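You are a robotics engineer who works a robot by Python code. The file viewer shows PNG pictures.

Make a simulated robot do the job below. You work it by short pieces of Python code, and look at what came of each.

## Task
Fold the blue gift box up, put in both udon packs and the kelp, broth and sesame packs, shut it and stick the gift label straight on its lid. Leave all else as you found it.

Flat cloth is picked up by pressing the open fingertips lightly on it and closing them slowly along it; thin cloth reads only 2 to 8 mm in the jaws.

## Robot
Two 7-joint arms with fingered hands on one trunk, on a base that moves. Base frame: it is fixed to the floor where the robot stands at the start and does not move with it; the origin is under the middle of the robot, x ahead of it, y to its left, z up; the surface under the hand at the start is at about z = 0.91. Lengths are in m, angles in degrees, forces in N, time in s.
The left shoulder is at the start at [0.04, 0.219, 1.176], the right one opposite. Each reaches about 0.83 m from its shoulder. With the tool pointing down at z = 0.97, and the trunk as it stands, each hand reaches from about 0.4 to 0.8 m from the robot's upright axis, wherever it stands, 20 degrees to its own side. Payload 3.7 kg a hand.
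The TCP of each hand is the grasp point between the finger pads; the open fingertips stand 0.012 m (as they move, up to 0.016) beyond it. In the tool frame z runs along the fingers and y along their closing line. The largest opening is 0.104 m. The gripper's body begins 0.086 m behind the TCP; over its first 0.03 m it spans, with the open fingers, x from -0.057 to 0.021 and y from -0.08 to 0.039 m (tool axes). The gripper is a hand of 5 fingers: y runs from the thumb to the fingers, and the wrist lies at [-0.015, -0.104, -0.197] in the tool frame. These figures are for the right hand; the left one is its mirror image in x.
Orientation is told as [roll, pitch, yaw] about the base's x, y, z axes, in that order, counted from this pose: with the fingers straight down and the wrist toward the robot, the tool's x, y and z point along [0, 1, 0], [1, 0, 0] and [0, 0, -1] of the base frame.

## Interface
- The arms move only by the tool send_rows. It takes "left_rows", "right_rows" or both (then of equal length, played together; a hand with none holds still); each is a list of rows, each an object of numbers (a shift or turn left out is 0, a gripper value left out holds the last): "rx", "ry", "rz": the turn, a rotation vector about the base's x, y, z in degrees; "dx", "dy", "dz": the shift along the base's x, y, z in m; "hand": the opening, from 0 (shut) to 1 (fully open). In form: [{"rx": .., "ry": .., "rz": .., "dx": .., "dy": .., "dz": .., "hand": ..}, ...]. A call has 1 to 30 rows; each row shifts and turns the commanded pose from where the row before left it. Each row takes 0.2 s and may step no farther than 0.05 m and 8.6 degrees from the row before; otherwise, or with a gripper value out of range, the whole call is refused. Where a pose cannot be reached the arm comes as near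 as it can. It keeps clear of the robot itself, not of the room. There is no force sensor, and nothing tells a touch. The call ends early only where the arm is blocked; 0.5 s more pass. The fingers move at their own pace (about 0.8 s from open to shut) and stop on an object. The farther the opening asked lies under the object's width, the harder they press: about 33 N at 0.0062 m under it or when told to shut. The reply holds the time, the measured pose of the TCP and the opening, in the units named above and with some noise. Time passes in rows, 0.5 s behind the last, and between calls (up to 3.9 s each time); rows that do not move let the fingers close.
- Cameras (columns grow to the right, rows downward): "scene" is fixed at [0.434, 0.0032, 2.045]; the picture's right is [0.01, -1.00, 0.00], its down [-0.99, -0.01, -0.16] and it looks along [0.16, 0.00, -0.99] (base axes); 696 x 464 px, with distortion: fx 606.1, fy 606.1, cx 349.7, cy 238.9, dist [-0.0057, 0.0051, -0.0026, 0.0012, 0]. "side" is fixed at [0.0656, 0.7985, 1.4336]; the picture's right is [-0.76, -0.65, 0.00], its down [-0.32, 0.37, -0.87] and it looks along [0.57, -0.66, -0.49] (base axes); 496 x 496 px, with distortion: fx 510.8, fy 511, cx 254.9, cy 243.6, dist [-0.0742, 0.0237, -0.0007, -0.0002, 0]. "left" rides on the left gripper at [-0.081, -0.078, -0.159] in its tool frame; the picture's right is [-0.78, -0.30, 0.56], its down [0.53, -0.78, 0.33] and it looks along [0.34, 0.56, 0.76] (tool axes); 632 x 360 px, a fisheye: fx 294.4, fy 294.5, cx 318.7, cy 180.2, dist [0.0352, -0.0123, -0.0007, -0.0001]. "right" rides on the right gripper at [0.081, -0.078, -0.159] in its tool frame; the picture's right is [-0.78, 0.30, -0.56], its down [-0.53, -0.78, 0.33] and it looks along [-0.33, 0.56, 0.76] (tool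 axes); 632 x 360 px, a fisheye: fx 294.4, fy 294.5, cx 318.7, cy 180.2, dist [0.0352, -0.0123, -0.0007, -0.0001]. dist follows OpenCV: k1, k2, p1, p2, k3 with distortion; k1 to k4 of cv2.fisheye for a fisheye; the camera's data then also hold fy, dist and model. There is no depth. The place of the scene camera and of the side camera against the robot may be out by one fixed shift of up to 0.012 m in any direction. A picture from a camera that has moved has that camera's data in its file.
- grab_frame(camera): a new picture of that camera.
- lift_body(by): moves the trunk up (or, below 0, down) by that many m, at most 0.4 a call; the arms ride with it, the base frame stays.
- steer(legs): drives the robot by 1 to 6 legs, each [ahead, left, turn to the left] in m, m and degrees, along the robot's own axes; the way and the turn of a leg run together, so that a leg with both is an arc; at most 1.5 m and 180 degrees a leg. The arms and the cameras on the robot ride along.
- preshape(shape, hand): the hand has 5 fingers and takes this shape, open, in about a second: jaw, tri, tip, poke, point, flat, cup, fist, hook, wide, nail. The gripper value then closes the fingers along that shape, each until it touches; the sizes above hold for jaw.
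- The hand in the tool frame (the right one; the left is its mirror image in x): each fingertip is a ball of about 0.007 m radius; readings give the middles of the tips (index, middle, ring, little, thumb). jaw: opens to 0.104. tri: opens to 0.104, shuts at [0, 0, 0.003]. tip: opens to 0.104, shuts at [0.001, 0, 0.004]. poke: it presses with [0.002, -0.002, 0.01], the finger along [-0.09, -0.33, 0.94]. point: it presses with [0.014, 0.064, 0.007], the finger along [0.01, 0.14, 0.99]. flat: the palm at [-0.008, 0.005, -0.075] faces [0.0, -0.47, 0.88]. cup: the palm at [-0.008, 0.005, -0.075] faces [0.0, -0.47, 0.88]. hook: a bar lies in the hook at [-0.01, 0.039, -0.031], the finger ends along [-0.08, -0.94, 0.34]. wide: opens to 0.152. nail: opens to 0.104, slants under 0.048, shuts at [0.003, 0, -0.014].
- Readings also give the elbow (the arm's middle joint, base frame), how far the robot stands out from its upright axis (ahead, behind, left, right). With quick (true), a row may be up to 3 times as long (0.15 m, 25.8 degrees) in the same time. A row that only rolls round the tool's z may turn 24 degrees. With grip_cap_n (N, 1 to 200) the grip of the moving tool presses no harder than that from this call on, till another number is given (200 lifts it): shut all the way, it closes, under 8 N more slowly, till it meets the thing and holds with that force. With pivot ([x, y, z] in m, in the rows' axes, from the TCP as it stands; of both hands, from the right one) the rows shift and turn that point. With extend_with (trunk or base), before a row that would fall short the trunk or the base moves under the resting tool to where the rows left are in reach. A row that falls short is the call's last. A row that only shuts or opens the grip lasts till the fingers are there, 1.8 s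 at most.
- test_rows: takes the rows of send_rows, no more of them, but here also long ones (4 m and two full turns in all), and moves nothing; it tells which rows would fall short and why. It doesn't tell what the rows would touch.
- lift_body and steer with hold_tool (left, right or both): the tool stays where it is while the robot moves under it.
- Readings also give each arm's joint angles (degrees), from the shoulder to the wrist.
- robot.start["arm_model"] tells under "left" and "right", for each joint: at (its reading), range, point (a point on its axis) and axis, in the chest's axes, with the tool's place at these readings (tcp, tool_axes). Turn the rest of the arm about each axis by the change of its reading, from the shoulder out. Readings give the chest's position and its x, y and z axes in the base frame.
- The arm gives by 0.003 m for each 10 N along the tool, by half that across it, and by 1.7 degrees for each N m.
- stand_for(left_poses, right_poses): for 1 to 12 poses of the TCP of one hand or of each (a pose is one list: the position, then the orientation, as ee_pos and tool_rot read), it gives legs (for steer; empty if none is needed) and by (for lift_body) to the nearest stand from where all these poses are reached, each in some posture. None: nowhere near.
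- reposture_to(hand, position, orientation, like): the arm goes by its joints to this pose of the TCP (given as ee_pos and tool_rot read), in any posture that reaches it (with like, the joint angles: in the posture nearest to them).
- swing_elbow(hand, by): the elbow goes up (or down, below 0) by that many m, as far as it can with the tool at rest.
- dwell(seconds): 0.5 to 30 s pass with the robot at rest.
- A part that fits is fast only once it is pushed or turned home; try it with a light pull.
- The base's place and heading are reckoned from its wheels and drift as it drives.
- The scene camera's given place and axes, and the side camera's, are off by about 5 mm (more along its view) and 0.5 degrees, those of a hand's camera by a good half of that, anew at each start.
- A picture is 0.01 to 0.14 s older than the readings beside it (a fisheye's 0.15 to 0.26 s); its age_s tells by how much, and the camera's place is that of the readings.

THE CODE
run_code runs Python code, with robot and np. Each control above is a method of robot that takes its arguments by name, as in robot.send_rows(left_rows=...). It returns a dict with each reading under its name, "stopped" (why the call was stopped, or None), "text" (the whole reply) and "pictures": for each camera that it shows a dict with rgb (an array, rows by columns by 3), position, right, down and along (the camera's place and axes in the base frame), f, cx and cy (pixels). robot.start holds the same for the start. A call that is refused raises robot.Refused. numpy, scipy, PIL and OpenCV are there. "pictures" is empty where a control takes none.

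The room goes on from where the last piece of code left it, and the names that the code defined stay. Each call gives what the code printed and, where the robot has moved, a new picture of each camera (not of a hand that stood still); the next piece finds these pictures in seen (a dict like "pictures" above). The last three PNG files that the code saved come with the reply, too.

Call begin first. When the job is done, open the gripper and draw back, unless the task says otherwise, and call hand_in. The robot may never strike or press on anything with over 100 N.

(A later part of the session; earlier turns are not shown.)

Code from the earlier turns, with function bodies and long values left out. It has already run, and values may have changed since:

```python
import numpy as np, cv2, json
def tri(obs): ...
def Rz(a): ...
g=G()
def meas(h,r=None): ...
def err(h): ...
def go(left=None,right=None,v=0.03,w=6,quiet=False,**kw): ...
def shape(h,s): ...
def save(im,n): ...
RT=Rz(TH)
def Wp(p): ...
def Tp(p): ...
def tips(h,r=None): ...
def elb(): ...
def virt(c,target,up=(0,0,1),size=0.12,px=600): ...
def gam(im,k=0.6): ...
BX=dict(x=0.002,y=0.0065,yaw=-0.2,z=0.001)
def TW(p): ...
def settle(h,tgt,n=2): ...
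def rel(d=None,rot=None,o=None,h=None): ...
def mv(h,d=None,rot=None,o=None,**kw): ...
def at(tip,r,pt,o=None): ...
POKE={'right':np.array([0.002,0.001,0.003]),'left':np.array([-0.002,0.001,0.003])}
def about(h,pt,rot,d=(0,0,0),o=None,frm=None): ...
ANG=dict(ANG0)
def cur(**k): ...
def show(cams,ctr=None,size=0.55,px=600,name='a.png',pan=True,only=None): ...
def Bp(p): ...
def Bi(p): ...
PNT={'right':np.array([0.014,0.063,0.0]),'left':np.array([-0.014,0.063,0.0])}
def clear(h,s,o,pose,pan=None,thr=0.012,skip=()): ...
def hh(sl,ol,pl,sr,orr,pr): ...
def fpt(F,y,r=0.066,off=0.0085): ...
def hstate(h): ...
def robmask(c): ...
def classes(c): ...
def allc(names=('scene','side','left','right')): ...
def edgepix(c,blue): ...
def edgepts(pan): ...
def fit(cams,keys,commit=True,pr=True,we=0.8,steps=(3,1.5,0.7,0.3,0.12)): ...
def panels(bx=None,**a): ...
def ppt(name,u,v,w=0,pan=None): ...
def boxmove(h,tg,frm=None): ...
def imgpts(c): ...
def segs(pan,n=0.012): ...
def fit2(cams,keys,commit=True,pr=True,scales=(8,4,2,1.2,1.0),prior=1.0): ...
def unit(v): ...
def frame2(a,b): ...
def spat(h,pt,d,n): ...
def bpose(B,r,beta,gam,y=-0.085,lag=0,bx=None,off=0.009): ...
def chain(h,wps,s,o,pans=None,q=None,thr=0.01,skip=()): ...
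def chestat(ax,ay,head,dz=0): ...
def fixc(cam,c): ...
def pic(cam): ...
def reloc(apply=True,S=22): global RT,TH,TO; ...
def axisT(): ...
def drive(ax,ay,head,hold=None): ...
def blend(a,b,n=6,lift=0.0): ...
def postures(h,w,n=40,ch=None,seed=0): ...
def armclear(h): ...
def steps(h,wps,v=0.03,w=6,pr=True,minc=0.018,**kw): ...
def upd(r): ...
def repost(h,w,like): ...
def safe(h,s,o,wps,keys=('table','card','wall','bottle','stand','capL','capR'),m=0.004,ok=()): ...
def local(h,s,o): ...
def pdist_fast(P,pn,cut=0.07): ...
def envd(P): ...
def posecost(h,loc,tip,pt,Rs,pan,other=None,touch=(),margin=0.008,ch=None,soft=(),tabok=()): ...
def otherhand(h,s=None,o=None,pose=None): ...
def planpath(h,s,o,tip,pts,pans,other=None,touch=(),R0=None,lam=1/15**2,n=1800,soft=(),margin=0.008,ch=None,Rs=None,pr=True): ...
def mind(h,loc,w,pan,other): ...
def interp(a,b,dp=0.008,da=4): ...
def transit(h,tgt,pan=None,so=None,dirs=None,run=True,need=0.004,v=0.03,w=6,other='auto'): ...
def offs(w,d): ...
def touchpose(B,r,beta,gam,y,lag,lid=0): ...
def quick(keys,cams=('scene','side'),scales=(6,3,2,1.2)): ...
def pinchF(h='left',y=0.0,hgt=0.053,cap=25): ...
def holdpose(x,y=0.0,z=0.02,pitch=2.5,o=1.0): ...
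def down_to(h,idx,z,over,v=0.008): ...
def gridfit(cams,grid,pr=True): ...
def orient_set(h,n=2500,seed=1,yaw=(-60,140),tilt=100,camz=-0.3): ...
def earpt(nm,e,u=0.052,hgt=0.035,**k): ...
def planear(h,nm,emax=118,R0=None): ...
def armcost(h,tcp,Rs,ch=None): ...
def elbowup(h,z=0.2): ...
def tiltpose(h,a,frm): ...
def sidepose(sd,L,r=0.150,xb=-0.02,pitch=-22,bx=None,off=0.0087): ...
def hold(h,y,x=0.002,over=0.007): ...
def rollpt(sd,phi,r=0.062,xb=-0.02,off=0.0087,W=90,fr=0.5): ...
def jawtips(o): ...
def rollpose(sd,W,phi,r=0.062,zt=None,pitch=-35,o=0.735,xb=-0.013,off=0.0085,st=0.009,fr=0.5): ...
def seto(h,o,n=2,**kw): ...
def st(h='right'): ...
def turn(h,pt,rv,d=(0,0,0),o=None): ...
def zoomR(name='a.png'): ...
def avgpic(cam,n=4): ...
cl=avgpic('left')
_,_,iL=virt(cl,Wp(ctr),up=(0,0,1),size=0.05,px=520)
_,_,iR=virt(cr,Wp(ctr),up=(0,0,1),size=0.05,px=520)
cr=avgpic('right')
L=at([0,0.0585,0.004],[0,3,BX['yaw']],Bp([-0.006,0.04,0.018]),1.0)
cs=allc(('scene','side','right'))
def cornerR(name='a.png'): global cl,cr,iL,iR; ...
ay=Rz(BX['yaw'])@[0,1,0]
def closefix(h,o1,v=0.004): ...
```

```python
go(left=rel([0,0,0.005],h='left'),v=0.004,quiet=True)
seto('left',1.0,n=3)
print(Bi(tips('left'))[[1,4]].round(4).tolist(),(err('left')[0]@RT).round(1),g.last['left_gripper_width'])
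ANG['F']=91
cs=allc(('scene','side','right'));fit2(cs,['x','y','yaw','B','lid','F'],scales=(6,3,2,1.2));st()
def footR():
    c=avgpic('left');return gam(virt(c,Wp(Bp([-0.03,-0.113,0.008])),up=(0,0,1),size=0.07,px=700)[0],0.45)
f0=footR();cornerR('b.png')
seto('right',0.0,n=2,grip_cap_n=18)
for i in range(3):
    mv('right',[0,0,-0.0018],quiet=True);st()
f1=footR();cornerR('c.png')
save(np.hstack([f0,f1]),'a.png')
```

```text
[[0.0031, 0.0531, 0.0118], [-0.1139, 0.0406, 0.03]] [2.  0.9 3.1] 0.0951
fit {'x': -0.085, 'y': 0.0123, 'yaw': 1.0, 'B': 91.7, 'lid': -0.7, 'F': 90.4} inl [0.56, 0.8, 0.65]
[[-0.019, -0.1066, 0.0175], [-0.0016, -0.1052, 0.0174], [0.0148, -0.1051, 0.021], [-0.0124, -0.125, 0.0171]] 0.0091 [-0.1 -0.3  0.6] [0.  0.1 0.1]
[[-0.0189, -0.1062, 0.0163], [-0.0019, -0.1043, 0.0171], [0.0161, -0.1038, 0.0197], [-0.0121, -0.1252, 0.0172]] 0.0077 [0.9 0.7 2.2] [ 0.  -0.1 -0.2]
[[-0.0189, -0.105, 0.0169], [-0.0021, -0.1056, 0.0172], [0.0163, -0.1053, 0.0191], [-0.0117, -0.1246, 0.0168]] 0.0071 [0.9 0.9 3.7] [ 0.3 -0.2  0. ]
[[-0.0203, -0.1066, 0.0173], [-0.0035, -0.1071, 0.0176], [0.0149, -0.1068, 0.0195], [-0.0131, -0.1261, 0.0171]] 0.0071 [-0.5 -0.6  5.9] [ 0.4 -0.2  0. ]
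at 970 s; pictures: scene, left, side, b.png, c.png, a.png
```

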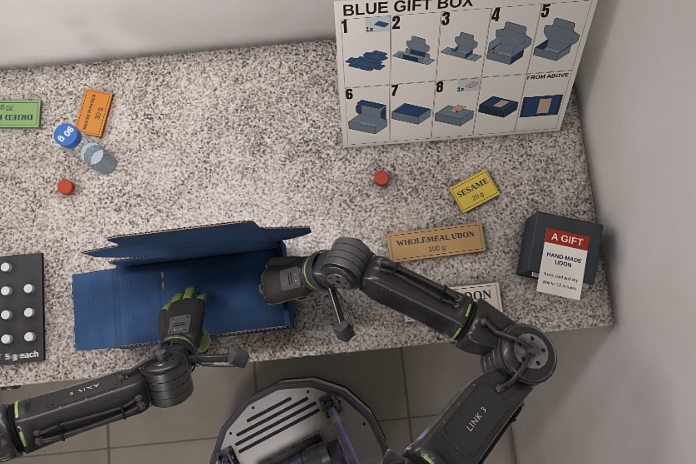

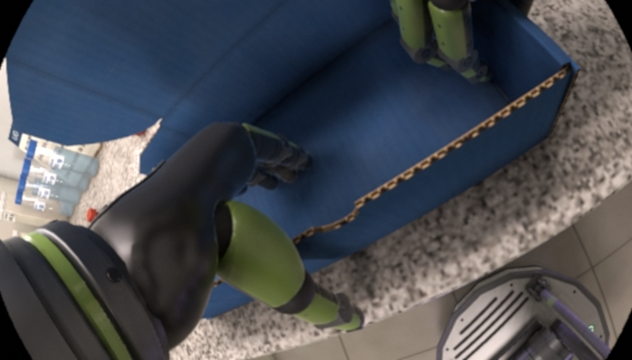

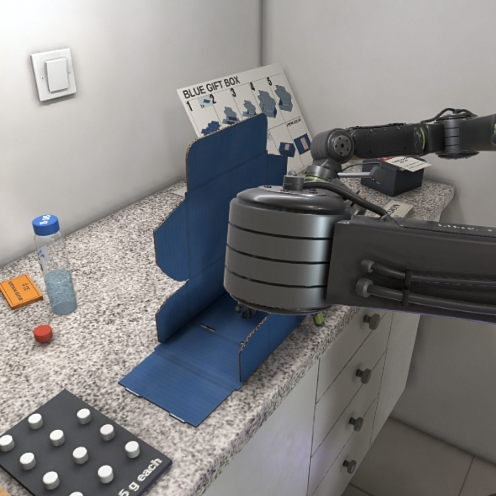

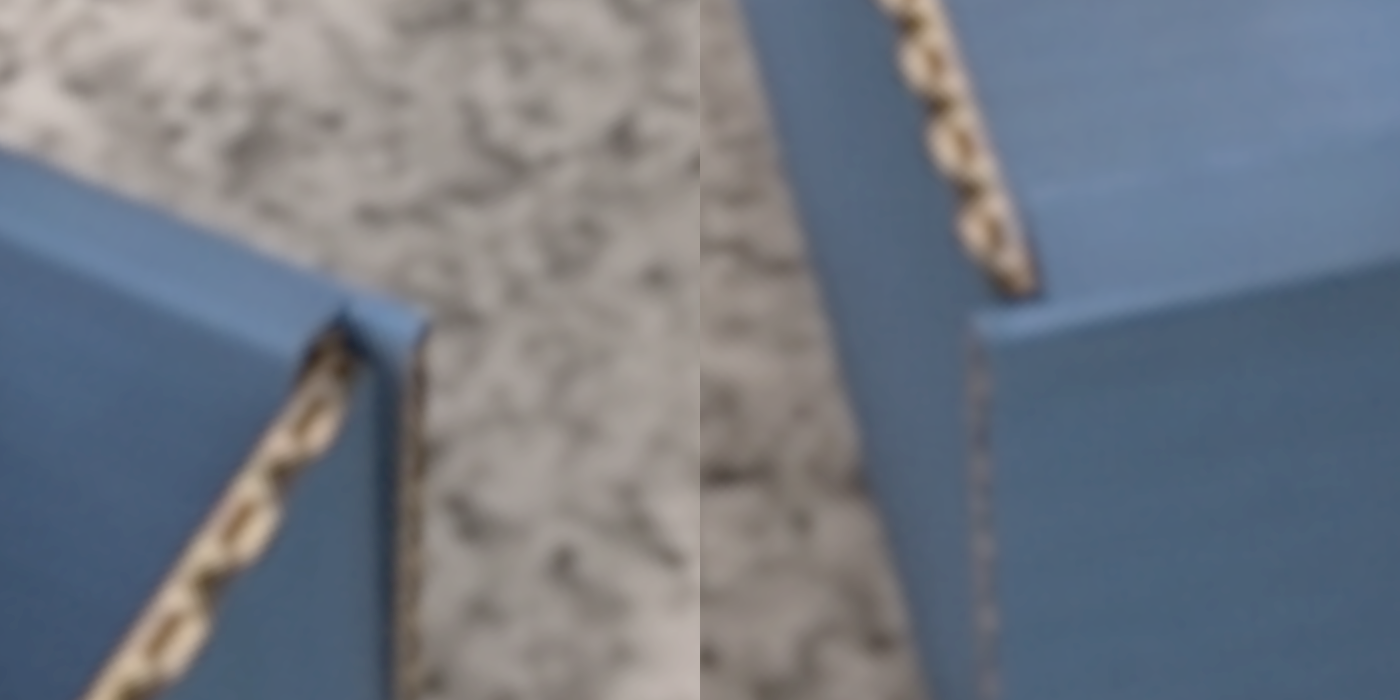

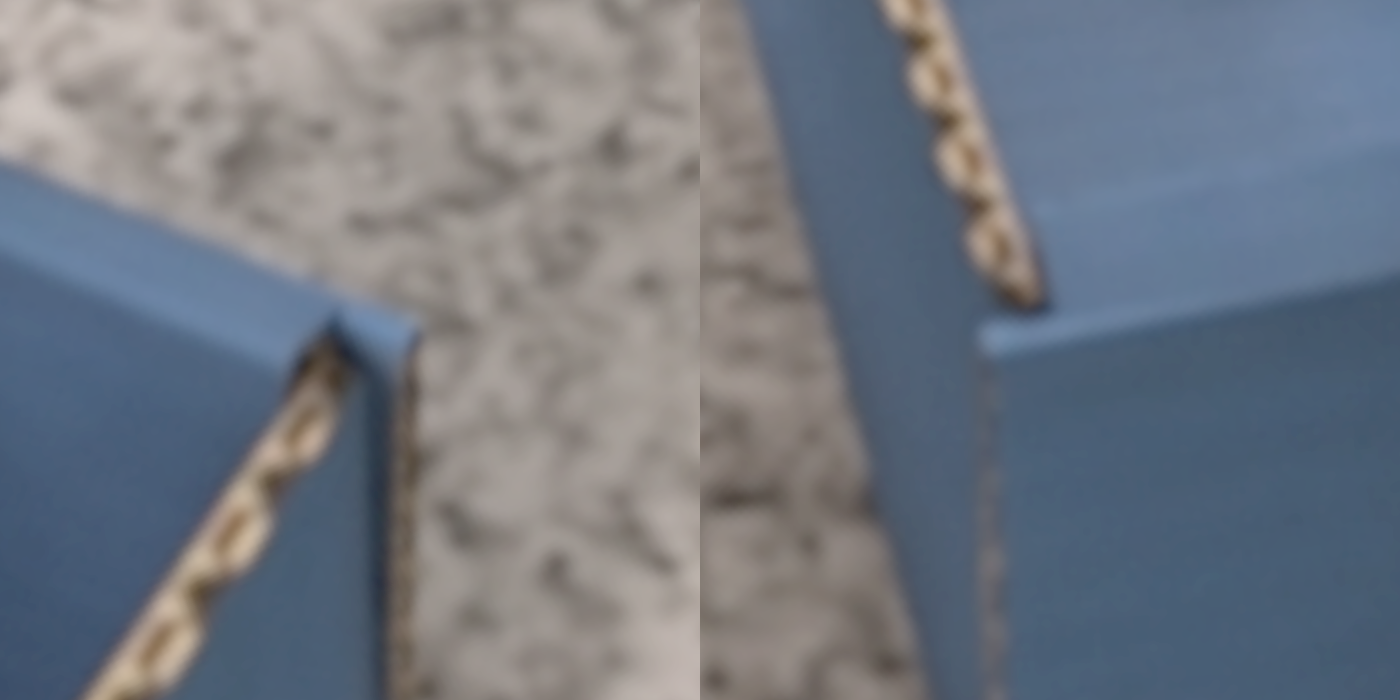

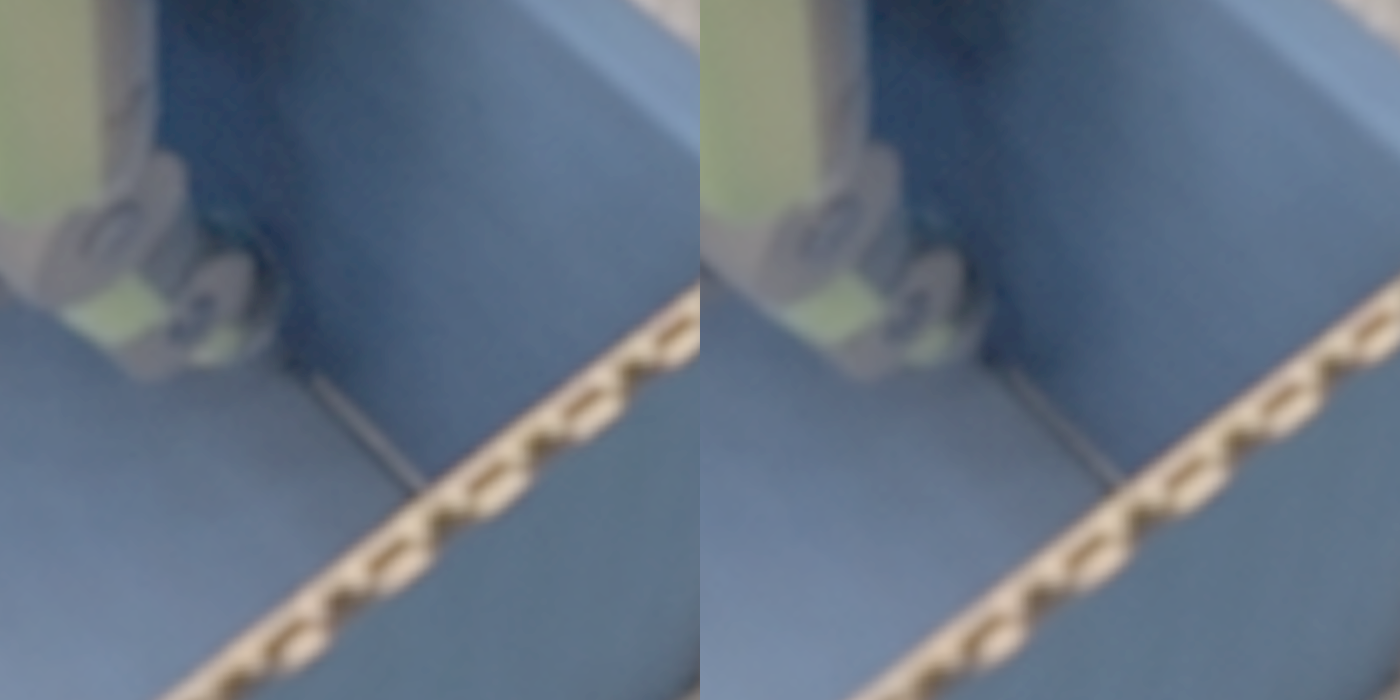

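```python
mv('right',[0,0,0.002],quiet=True)
seto('right',0.0,n=3,grip_cap_n=4);st()
mv('right',[0,0,0.002],quiet=True)
seto('right',0.12,n=3);st()
seto('right',0.3,n=4);st()
f2=footR();cornerR('b.png')
save(np.hstack([f1,f2]),'a.png')
```

```text
[[-0.0198, -0.1044, 0.0169], [-0.0028, -0.1035, 0.0157], [0.0145, -0.1051, 0.0188], [-0.0124, -0.1259, 0.0154]] 0.0073 [-0.8  1.5  3. ] [ 0.2 -0.1  0. ]
[[-0.0206, -0.103, 0.0162], [-0.0035, -0.1018, 0.0152], [0.0134, -0.1028, 0.0188], [-0.0134, -0.1293, 0.0136]] 0.0124 [-0.9  0.   0.4] [0.  0.1 0.1]
[[-0.02, -0.0938, 0.0149], [-0.0031, -0.0924, 0.0161], [0.013, -0.0915, 0.0183], [-0.0125, -0.1392, 0.0147]] 0.029 [-0.8  0.1  0.4] [ 0.1  0.  -0.1]
at 987 s; pictures: scene, right, side, b.png, a.png
```

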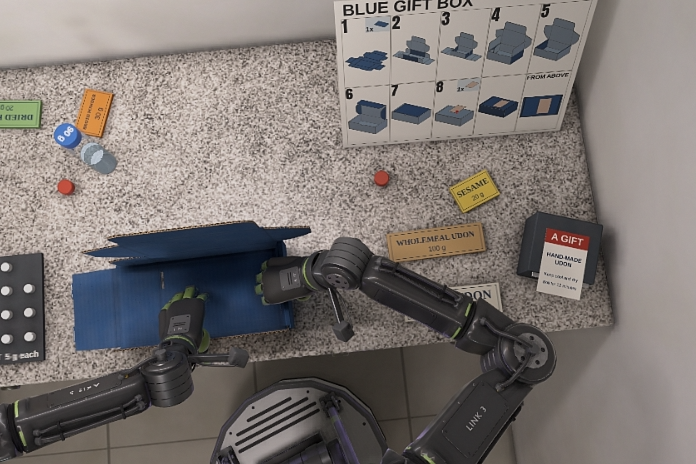

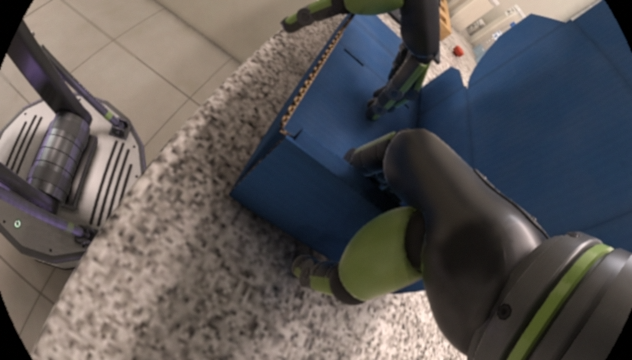

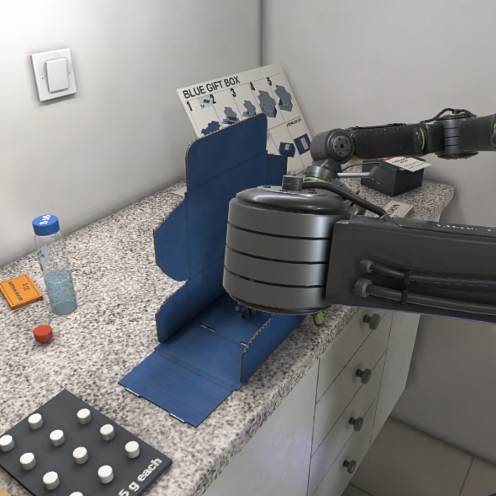

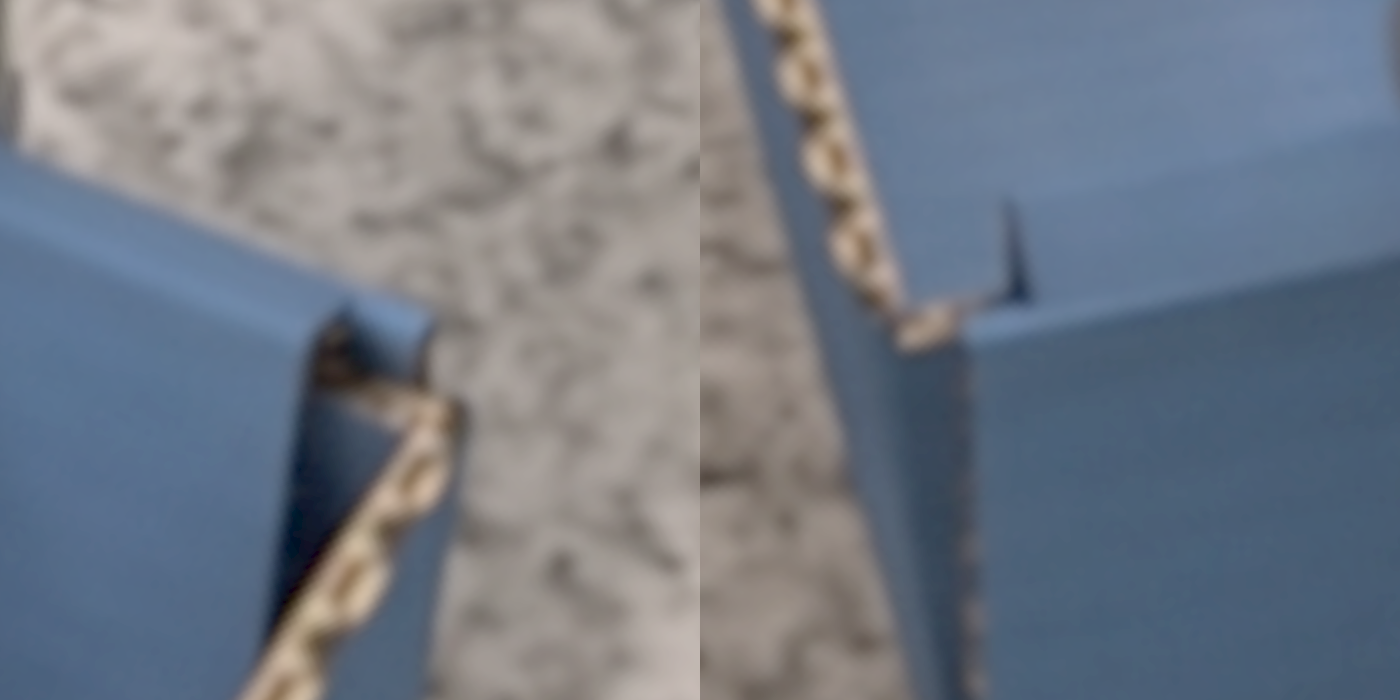

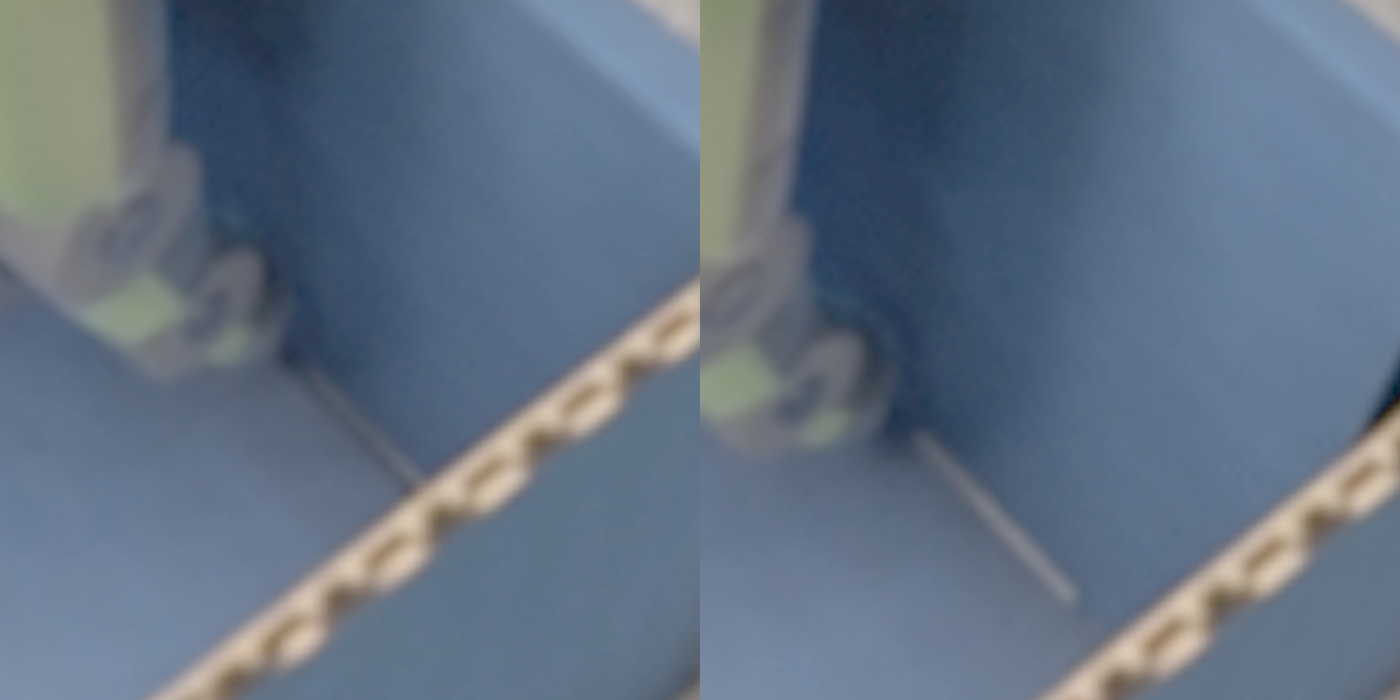

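```python
seto('right',0.14,n=3,grip_cap_n=8)
cs=allc(('scene','side','right'));ANG['F']=88;fit2(cs,['x','y','yaw','B','lid','F'],scales=(6,3,2,1.2));st()
g.ez['left']=1.0
down_to('left',1,0.0105,0.004)
go(left=closefix('left',0.92),v=0.003,quiet=True,grip_cap_n=5);upd(robot.dwell(seconds=1.0))
print(Bi(tips('left'))[[1,4]].round(4).tolist(),(err('left')[0]@RT).round(1),g.last['left_gripper_width'])
ANG['F']=90
cs=allc(('scene','side','right'));fit2(cs,['x','y','yaw','B','lid','F'],scales=(6,3,2,1.2));st()
cornerR()
```

```text
fit {'x': -0.0846, 'y': 0.0124, 'yaw': 1.0, 'B': 92.0, 'lid': -1.2, 'F': 88.1} inl [0.6, 0.8, 0.78]
[[-0.02, -0.1032, 0.0169], [-0.0029, -0.1029, 0.0169], [0.0127, -0.1015, 0.0211], [-0.0146, -0.1258, 0.0176]] 0.016 [-0.5 -0.4  0.7] [ 0.   0.1 -0. ]
left down [-0.0854  0.0649  0.0097] [2.9 0.6 6.6]
[[0.0017, 0.0522, 0.0117], [-0.1081, 0.0369, 0.0246]] [ 2.4 -0.7  7.8] 0.0971
fit {'x': -0.0841, 'y': 0.012, 'yaw': 0.9, 'B': 91.6, 'lid': -0.9, 'F': 90.7} inl [0.55, 0.76, 0.6]
[[-0.0213, -0.1013, 0.0169], [-0.0049, -0.1015, 0.0175], [0.0128, -0.0998, 0.0206], [-0.0146, -0.131, 0.0167]] 0.0136 [-1.4  0.8  1.6] [ 0.1  0.  -0.2]
at 999 s; pictures: scene, right, left, side, a.png
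```

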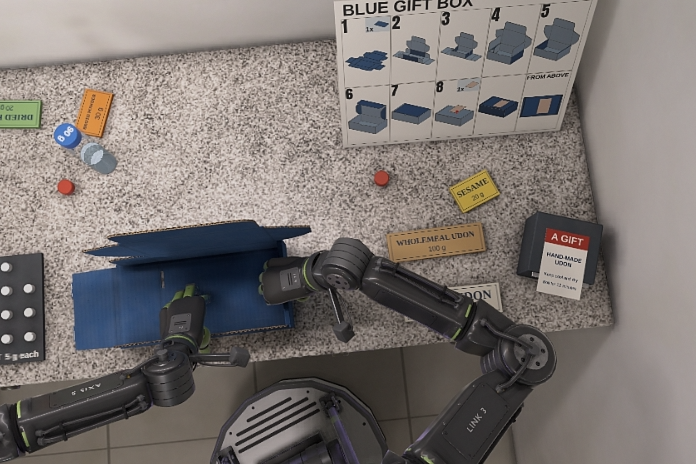

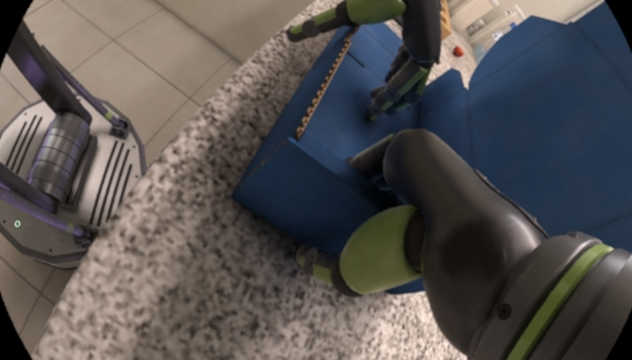

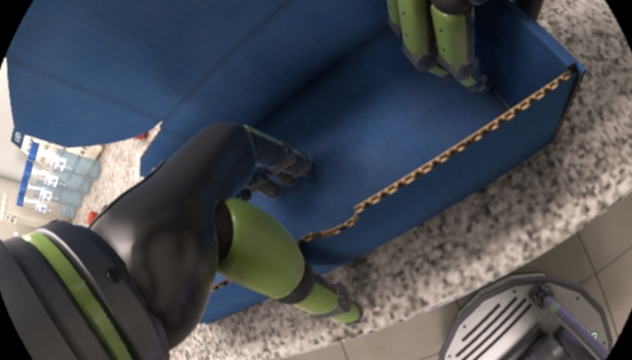

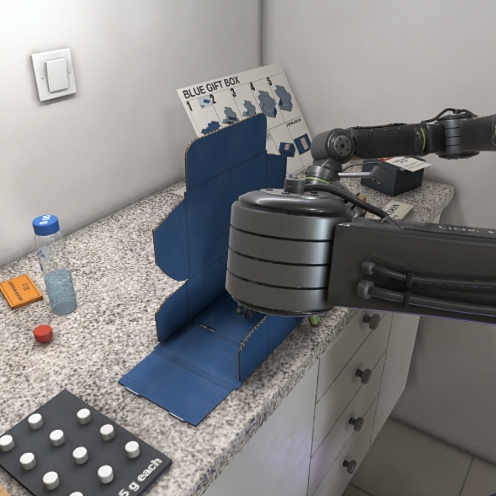

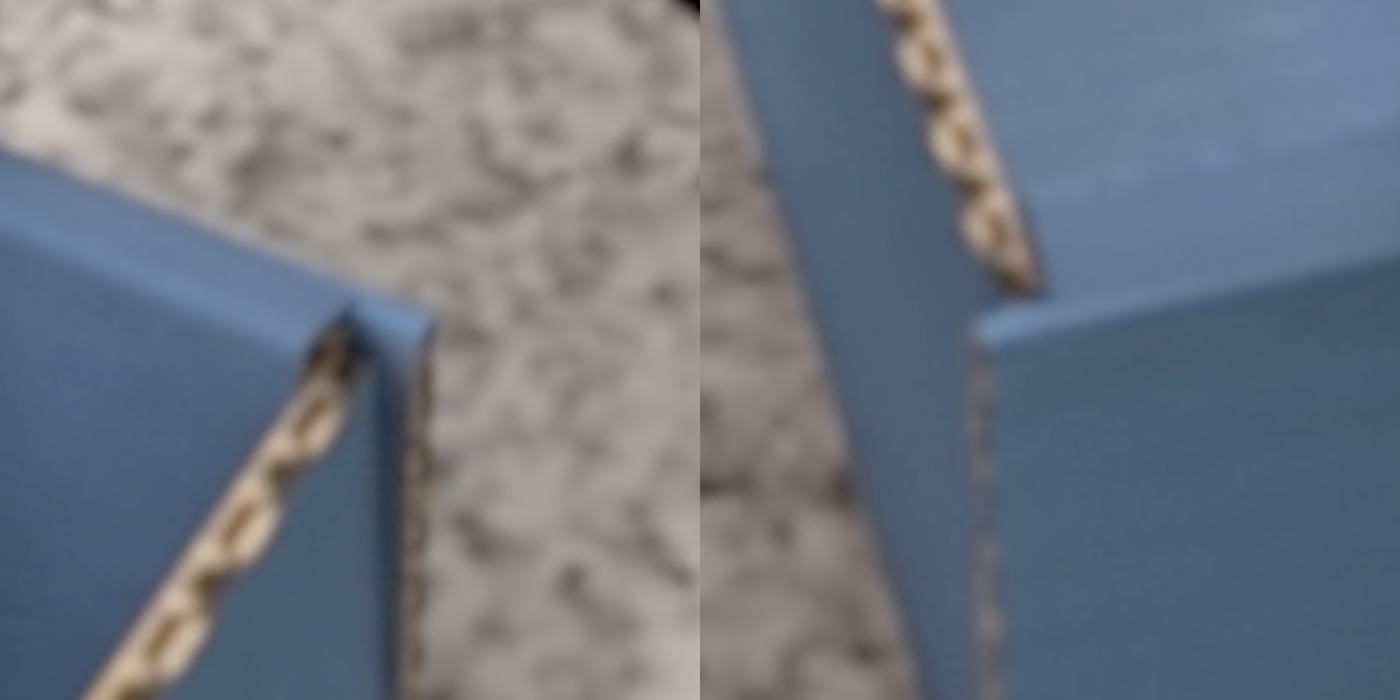

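```python
seto('right',0.0,n=4,grip_cap_n=8);st()
go(left=rel([0,0,0.008],h='left'),v=0.004,quiet=True)
seto('left',1.0,n=2,grip_cap_n=200)
go(left=rel([-0.012,0,0.01],h='left'),v=0.01,quiet=True)
go(left=rel([-0.01,0.01,0.09],h='left'),v=0.02,quiet=True)
print(clear('left','jaw',1,meas('left'),cur(),thr=0.03))
shape('left','poke')
ANG.update(R=91,Rs=85,Ri=95)
cs=allc(('scene','side','right'));fit2(cs,['x','y','yaw','B','lid','F'],scales=(6,3,2,1.2));st()
print(POKE,PNT)
pts=[Bp([-0.057,-0.112,0.089])]
for seed in (1,2):
    Rs=orient_set('left',2500,seed=seed);Rs=Rs[(Rs@np.array([0.09,-0.33,0.94]))[:,2]<-0.75]
    wps=planpath('left','poke',1,POKE['left'],pts,[cur()],otherhand('right','jaw',0.05),touch=('Rs','Ri','R','F','FR'),Rs=Rs)
    print(hh('poke',1,wps[0],'jaw',0.05,meas('right')),(RT.T@wps[0][1]@[0.09,-0.33,0.94]).round(2))
```

```text
[[-0.0211, -0.1043, 0.0173], [-0.0038, -0.1038, 0.0153], [0.0131, -0.1048, 0.0189], [-0.0152, -0.1251, 0.0161]] 0.0077 [-1.3  1.2  1.4] [0.1 0.  0.2]
{}
fit {'x': -0.0778, 'y': 0.0109, 'yaw': -2.0, 'B': 91.8, 'lid': -1.2, 'F': 90.3} inl [0.55, 0.9, 0.72]
[[-0.0209, -0.1051, 0.0173], [-0.0059, -0.1057, 0.0164], [0.0113, -0.1051, 0.0181], [-0.0151, -0.1258, 0.0159]] 0.0076 [-1.1  0.3  1.2] [0.  0.1 0.1]
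{'right': array([0.002, 0.001, 0.003]), 'left': array([-0.002,  0.001,  0.003])} {'right': array([0.014, 0.063, 0.   ]), 'left': array([-0.014,  0.063,  0.   ])}
[ 19. -39. -29.] c0.0 {'R': 'idx3:3', 'Rs': 'idx3:0', 'Ri': 'idx3:0'}
(16, 'mid1', 'palm') [ 0.43  0.21 -0.88]
[ 21. -35. -42.] c0.0 {'R': 'idx3:3', 'Rs': 'idx3:0', 'Ri': 'idx3:0'}
(15, 'mid1', 'palm') [ 0.44  0.16 -0.88]
at 1012 s; pictures: scene, right, left, side
```

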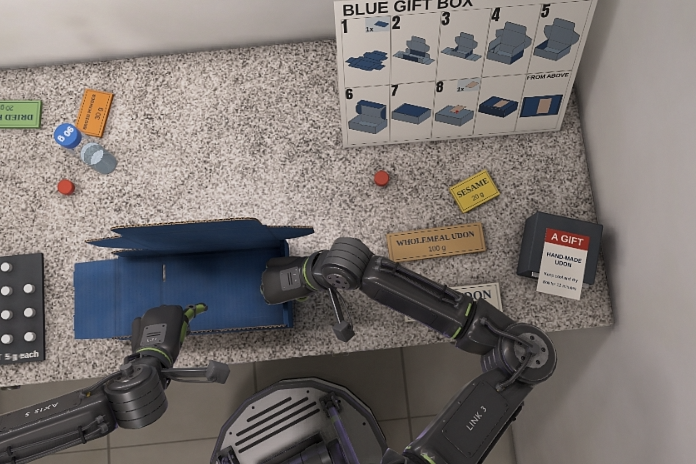

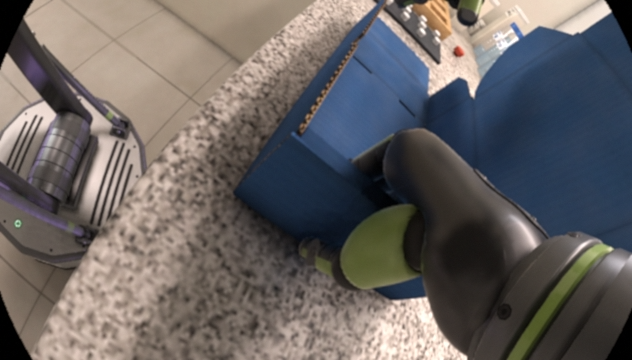

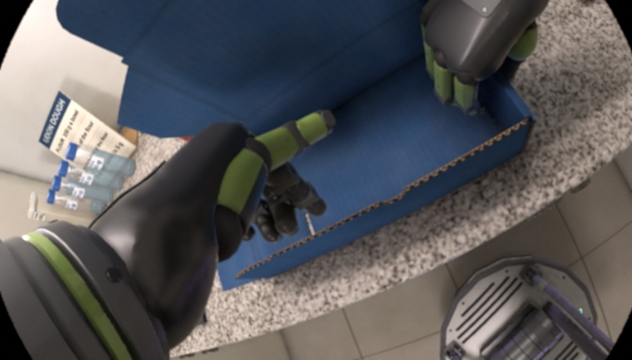

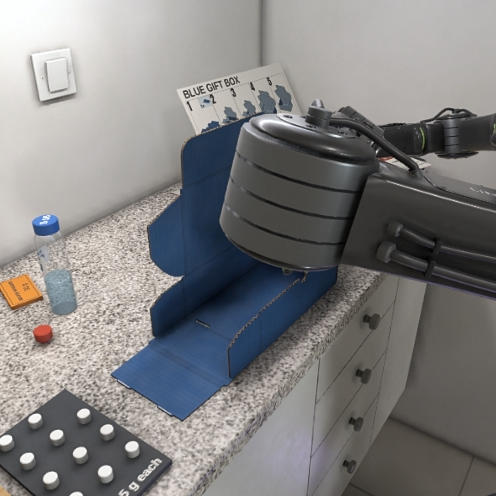

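```python
best=[]
pt=Bp([-0.059,-0.1125,0.089]);pan=cur()
for r_ in range(0,41,8):
  for p_ in range(-55,-19,7):
    for y_ in range(-70,-9,10):
        w=at(POKE['left'],[r_,p_,y_],pt);R=RT.T@w[1];fd=R@[0.09,-0.33,0.94]
        if fd[2]>-0.8: continue
        c=clear('left','poke',1,w,pan,thr=0.008)
        if any(('idx3' not in v.split(' ')[0]) or len(v.split(' '))>1 for v in c.values()): continue
        ac=armcost('left',Tp(w[0])[None],R[None])[0][0]
        if ac>0.5: continue
        best.append((hh('poke',1,w,'jaw',0.05,meas('right')),r_,p_,y_,fd.round(2).tolist()))
best.sort(key=lambda b:-b[0][0])
for b in best[:8]: print(b)
```

```text
((21, 'idx3', 'palm'), 0, -48, -20, [0.48, -0.08, -0.87])
((21, 'idx3', 'palm'), 0, -48, -10, [0.49, 0.01, -0.87])
((21, 'idx3', 'palm'), 8, -48, -30, [0.51, -0.04, -0.86])
((21, 'idx3', 'palm'), 8, -48, -20, [0.51, 0.05, -0.86])
((21, 'idx3', 'palm'), 8, -48, -10, [0.49, 0.14, -0.86])
((21, 'idx3', 'palm'), 16, -48, -60, [0.52, -0.2, -0.83])
((21, 'idx3', 'palm'), 16, -48, -50, [0.54, -0.11, -0.83])
((21, 'idx3', 'palm'), 16, -48, -40, [0.55, -0.01, -0.83])
at 1012 s; pictures: none, as the robot has not moved
```

```python
PR=[8,-48,-30]
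w=at(POKE['left'],PR,Bp([-0.059,-0.1125,0.101]))
print(hh('poke',1,w,'jaw',0.05,meas('right')))
transit('left',w,so=('poke',1),dirs=[(-.03,.02,.02),(0,0,.03)],need=0.008)
print(Bi(tips('left'))[0].round(4),g.last['left_fingertips'][0]);st()
cl=avgpic('left');cr=avgpic('right');ctr=Bp([-0.06,-0.114,0.085])
a,pfL,iL=virt(cl,Wp(ctr),up=(0,0,1),size=0.07,px=700);b,pfR,iR=virt(cr,Wp(ctr),up=(0,0,1),size=0.07,px=700)
a=gam(a,0.55);b=gam(b,0.55)
for im,pf in((a,pfL),(b,pfR)):
    for z in (0.082,0.094):
        u,v=pf(TW(np.array([[*tips('left')[0][:2],z]])))[0];cv2.circle(im,(int(u),int(v)),4,(255,0,0),-1)
save(np.hstack([a,b]),'a.png')
```

```text
(16, 'idx3', 'palm')
transit left (0, 0, 0) (-0.03, 0.02, 0.02) arm [0.147 0.659] [  78.   -1. -114.  118.  -20.  -78.   99.]
[-0.0659 -0.1101  0.0966] [-0.0045, -0.0084, -0.0002]
[[-0.0207, -0.1052, 0.017], [-0.0057, -0.1058, 0.0161], [0.0132, -0.1054, 0.019], [-0.0149, -0.1259, 0.0156]] 0.0075 [-0.9  0.1  0.9] [ 0.   0.1 -0. ]
at 1018 s; pictures: scene, left, side, a.png
```

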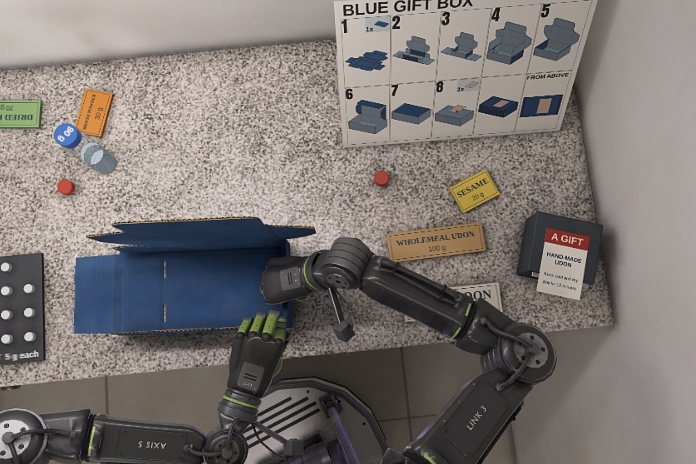

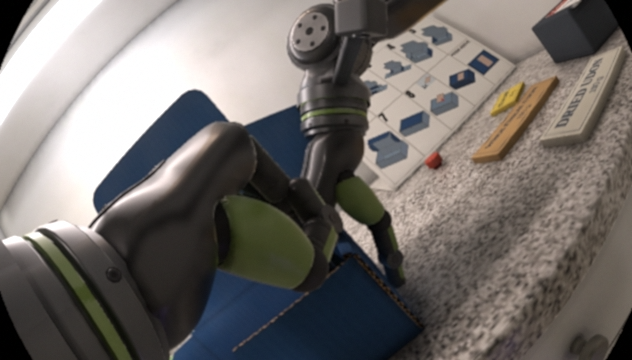

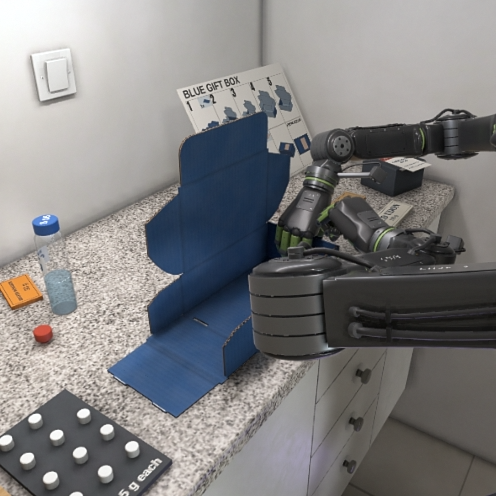

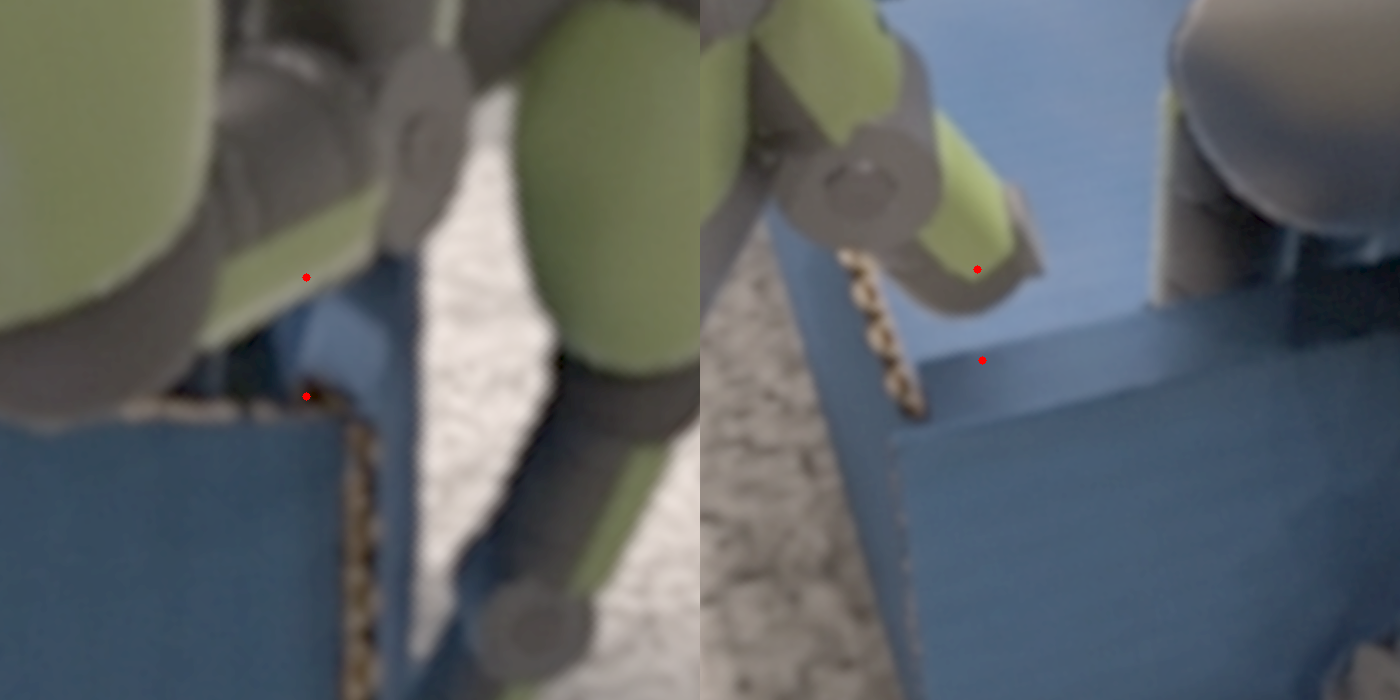

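```python
def endview():
    cl=avgpic('left',3);cr=avgpic('right',3);ctr=Bp([-0.07,-0.114,0.08])
    return np.vstack([gam(virt(c,Wp(ctr),up=(0,0,1),size=0.045,px=500)[0],0.55) for c in (cl,cr)])
t=Bi(tips('left'))[0];d=Rz(BX['yaw'])@(np.array([-0.060,-0.1116,0.094])-t)
mv('left',d,v=0.004,quiet=True);e0=(err('left')[0]@RT);print(Bi(tips('left'))[0].round(4),e0.round(1))
ims=[endview()]
for i in range(8):
    mv('left',[0,0,-0.002],quiet=True);e=(err('left')[0]@RT)-e0
    print(Bi(tips('left'))[0].round(4),g.last['left_fingertips'][0],e.round(1),(err('right')[0]@RT).round(1))
    if e[2]>2 and len(ims)==1: ims.append(endview())
    if e[2]>5.0: break
ims.append(endview());save(np.hstack(ims),'a.png')
```

```text
[-0.0629 -0.1126  0.0912] [ 0.2 -1.1 -2.5]
[-0.0611 -0.1126  0.0914] [-0.0045, -0.0084, -0.0002] [ 1.8 -0.1  2.2] [-0.9  0.2  0.9]
[-0.0603 -0.1117  0.0901] [-0.0045, -0.0084, -0.0002] [2.6 0.8 2.9] [-1.2  1.4  0.4]
[-0.059  -0.1119  0.0892] [-0.0034, -0.0056, 0.0012] [0.9 0.8 2.8] [-1.3  1.4  0.4]
[-0.0592 -0.1119  0.0885] [-0.003, -0.005, 0.0007] [0.5 0.6 3.2] [-1.2  1.4  0.4]
[-0.0502 -0.1141  0.0903] [-0.002, 0.004, 0.0032] [2.  0.8 2. ] [-1.5  1.5  0.4]
[-0.052  -0.1133  0.0877] [-0.0015, 0.0013, 0.0041] [1.  0.5 3.9] [-1.5  1.3  0.4]
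[-0.0511 -0.1144  0.0888] [-0.002, 0.0029, 0.0031] [1.8 0.1 5.2] [-1.6  1.3  0.5]
at 1024 s; pictures: scene, left, side, a.png
```

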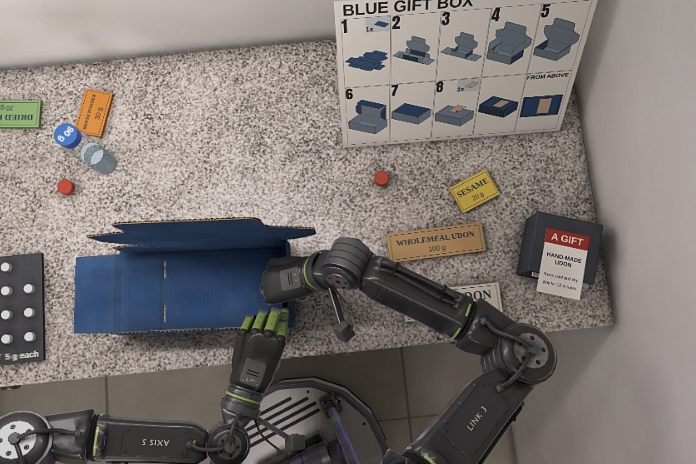

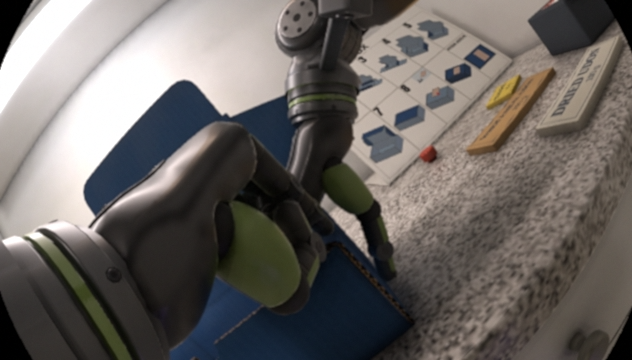

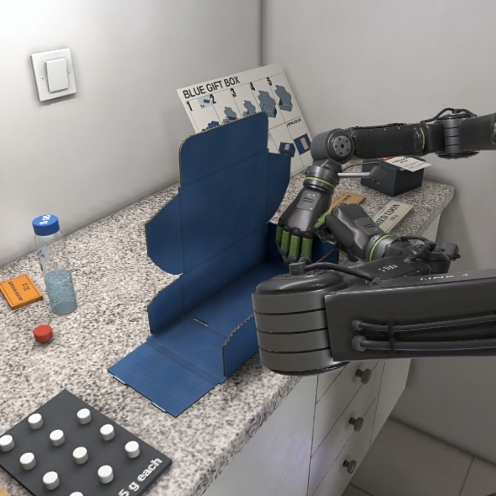

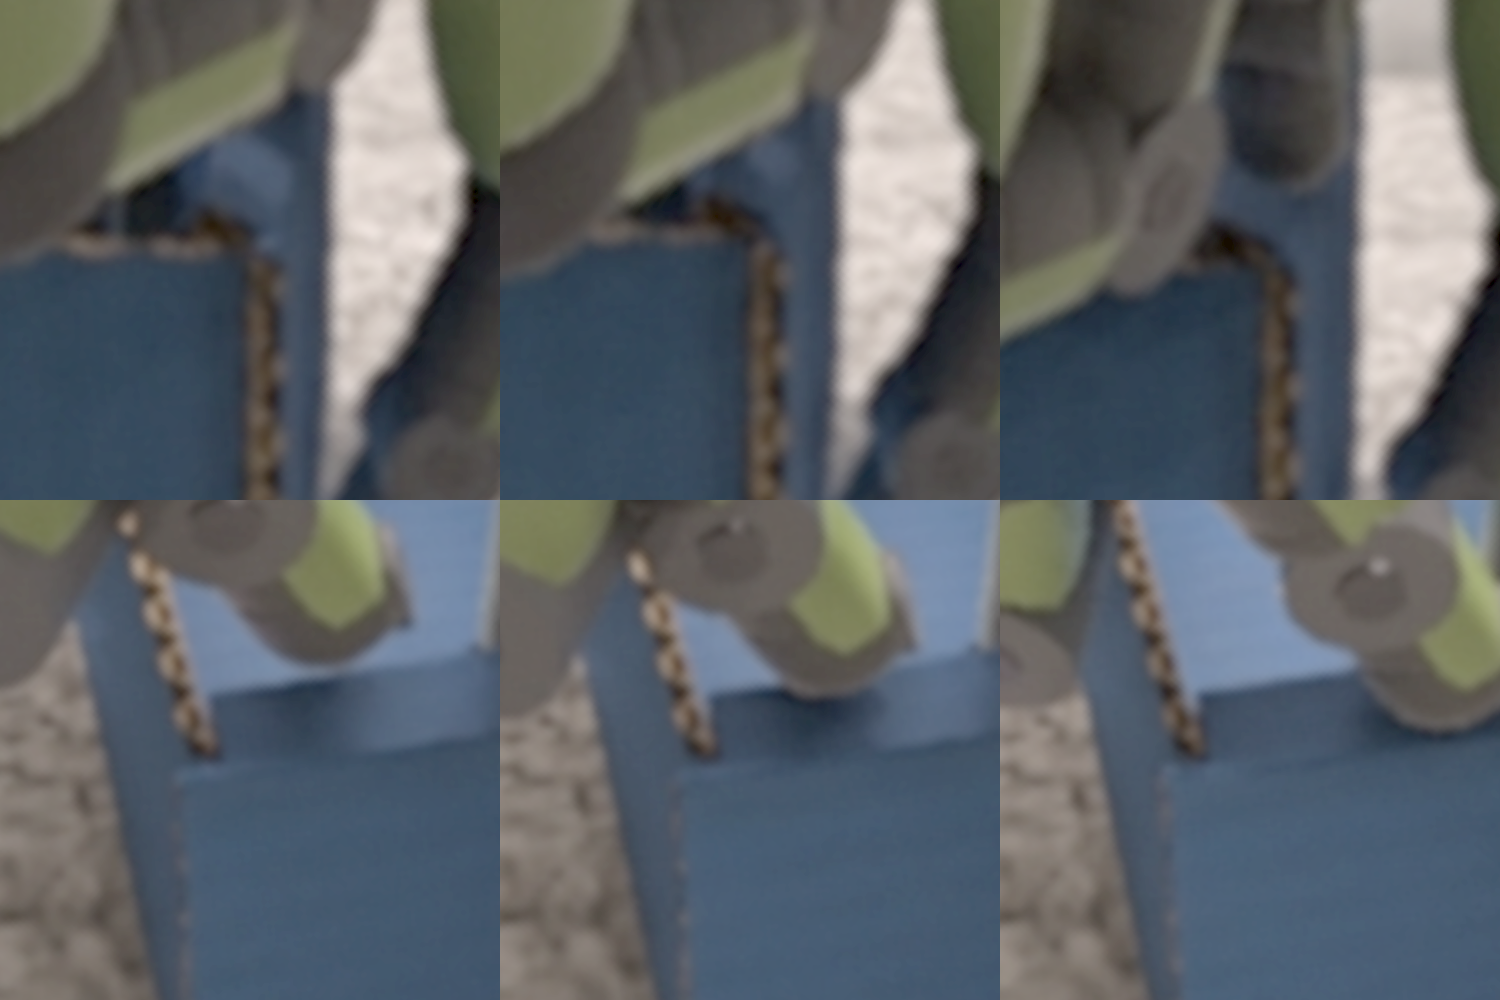

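```python
print(clear('left','poke',1,meas('left'),cur(),thr=0.015),hh('poke',1,meas('left'),'jaw',0.05,meas('right')))
print(np.round(g.last['left_fingertips'],4),g.last['left_gripper_width'],g.open)
print(Bi(tips('left')).round(4),(err('left')[0]@RT).round(1),(err('left')[1]@RT).round(1))
show([pic('right'),pic('left')],px=1000,pan=False)
```

```text
{'F': 'th3:9 th2:9', 'FR': 'idx3:6', 'R': 'idx3:1 th3:12 th2:12', 'Rs': 'idx3:-1 th3:11 th2:11', 'Ri': 'idx3:-1 th3:11 th2:11'} (15, 'mid1', 'palm')
[[-0.002   0.0029  0.0031]
 [ 0.0089 -0.0036 -0.0472]
 [ 0.0248 -0.0071 -0.0546]
 [ 0.0372 -0.0092 -0.0623]
 [-0.0061 -0.0027 -0.0413]] 0.0 {'left': 1.0, 'right': 0.0}
[[-0.0511 -0.1144  0.0888]
 [-0.0868 -0.0911  0.1183]
 [-0.0882 -0.0736  0.1221]
 [-0.0903 -0.0598  0.1268]
 [-0.0877 -0.1065  0.1137]] [ 2.1 -1.1  2.7] [-0.  -0.2 -0.1]
at 1024 s; pictures: none, as the robot has not moved
```

```python
a=gam(cv2.resize(pic('right')['rgb'],None,fx=2,fy=2,interpolation=cv2.INTER_CUBIC),0.7);b=gam(cv2.resize(pic('left')['rgb'],None,fx=2,fy=2,interpolation=cv2.INTER_CUBIC),0.7)
save(np.vstack([a,b]),'d.png')
```

```text
at 1024 s; pictures: d.png
```

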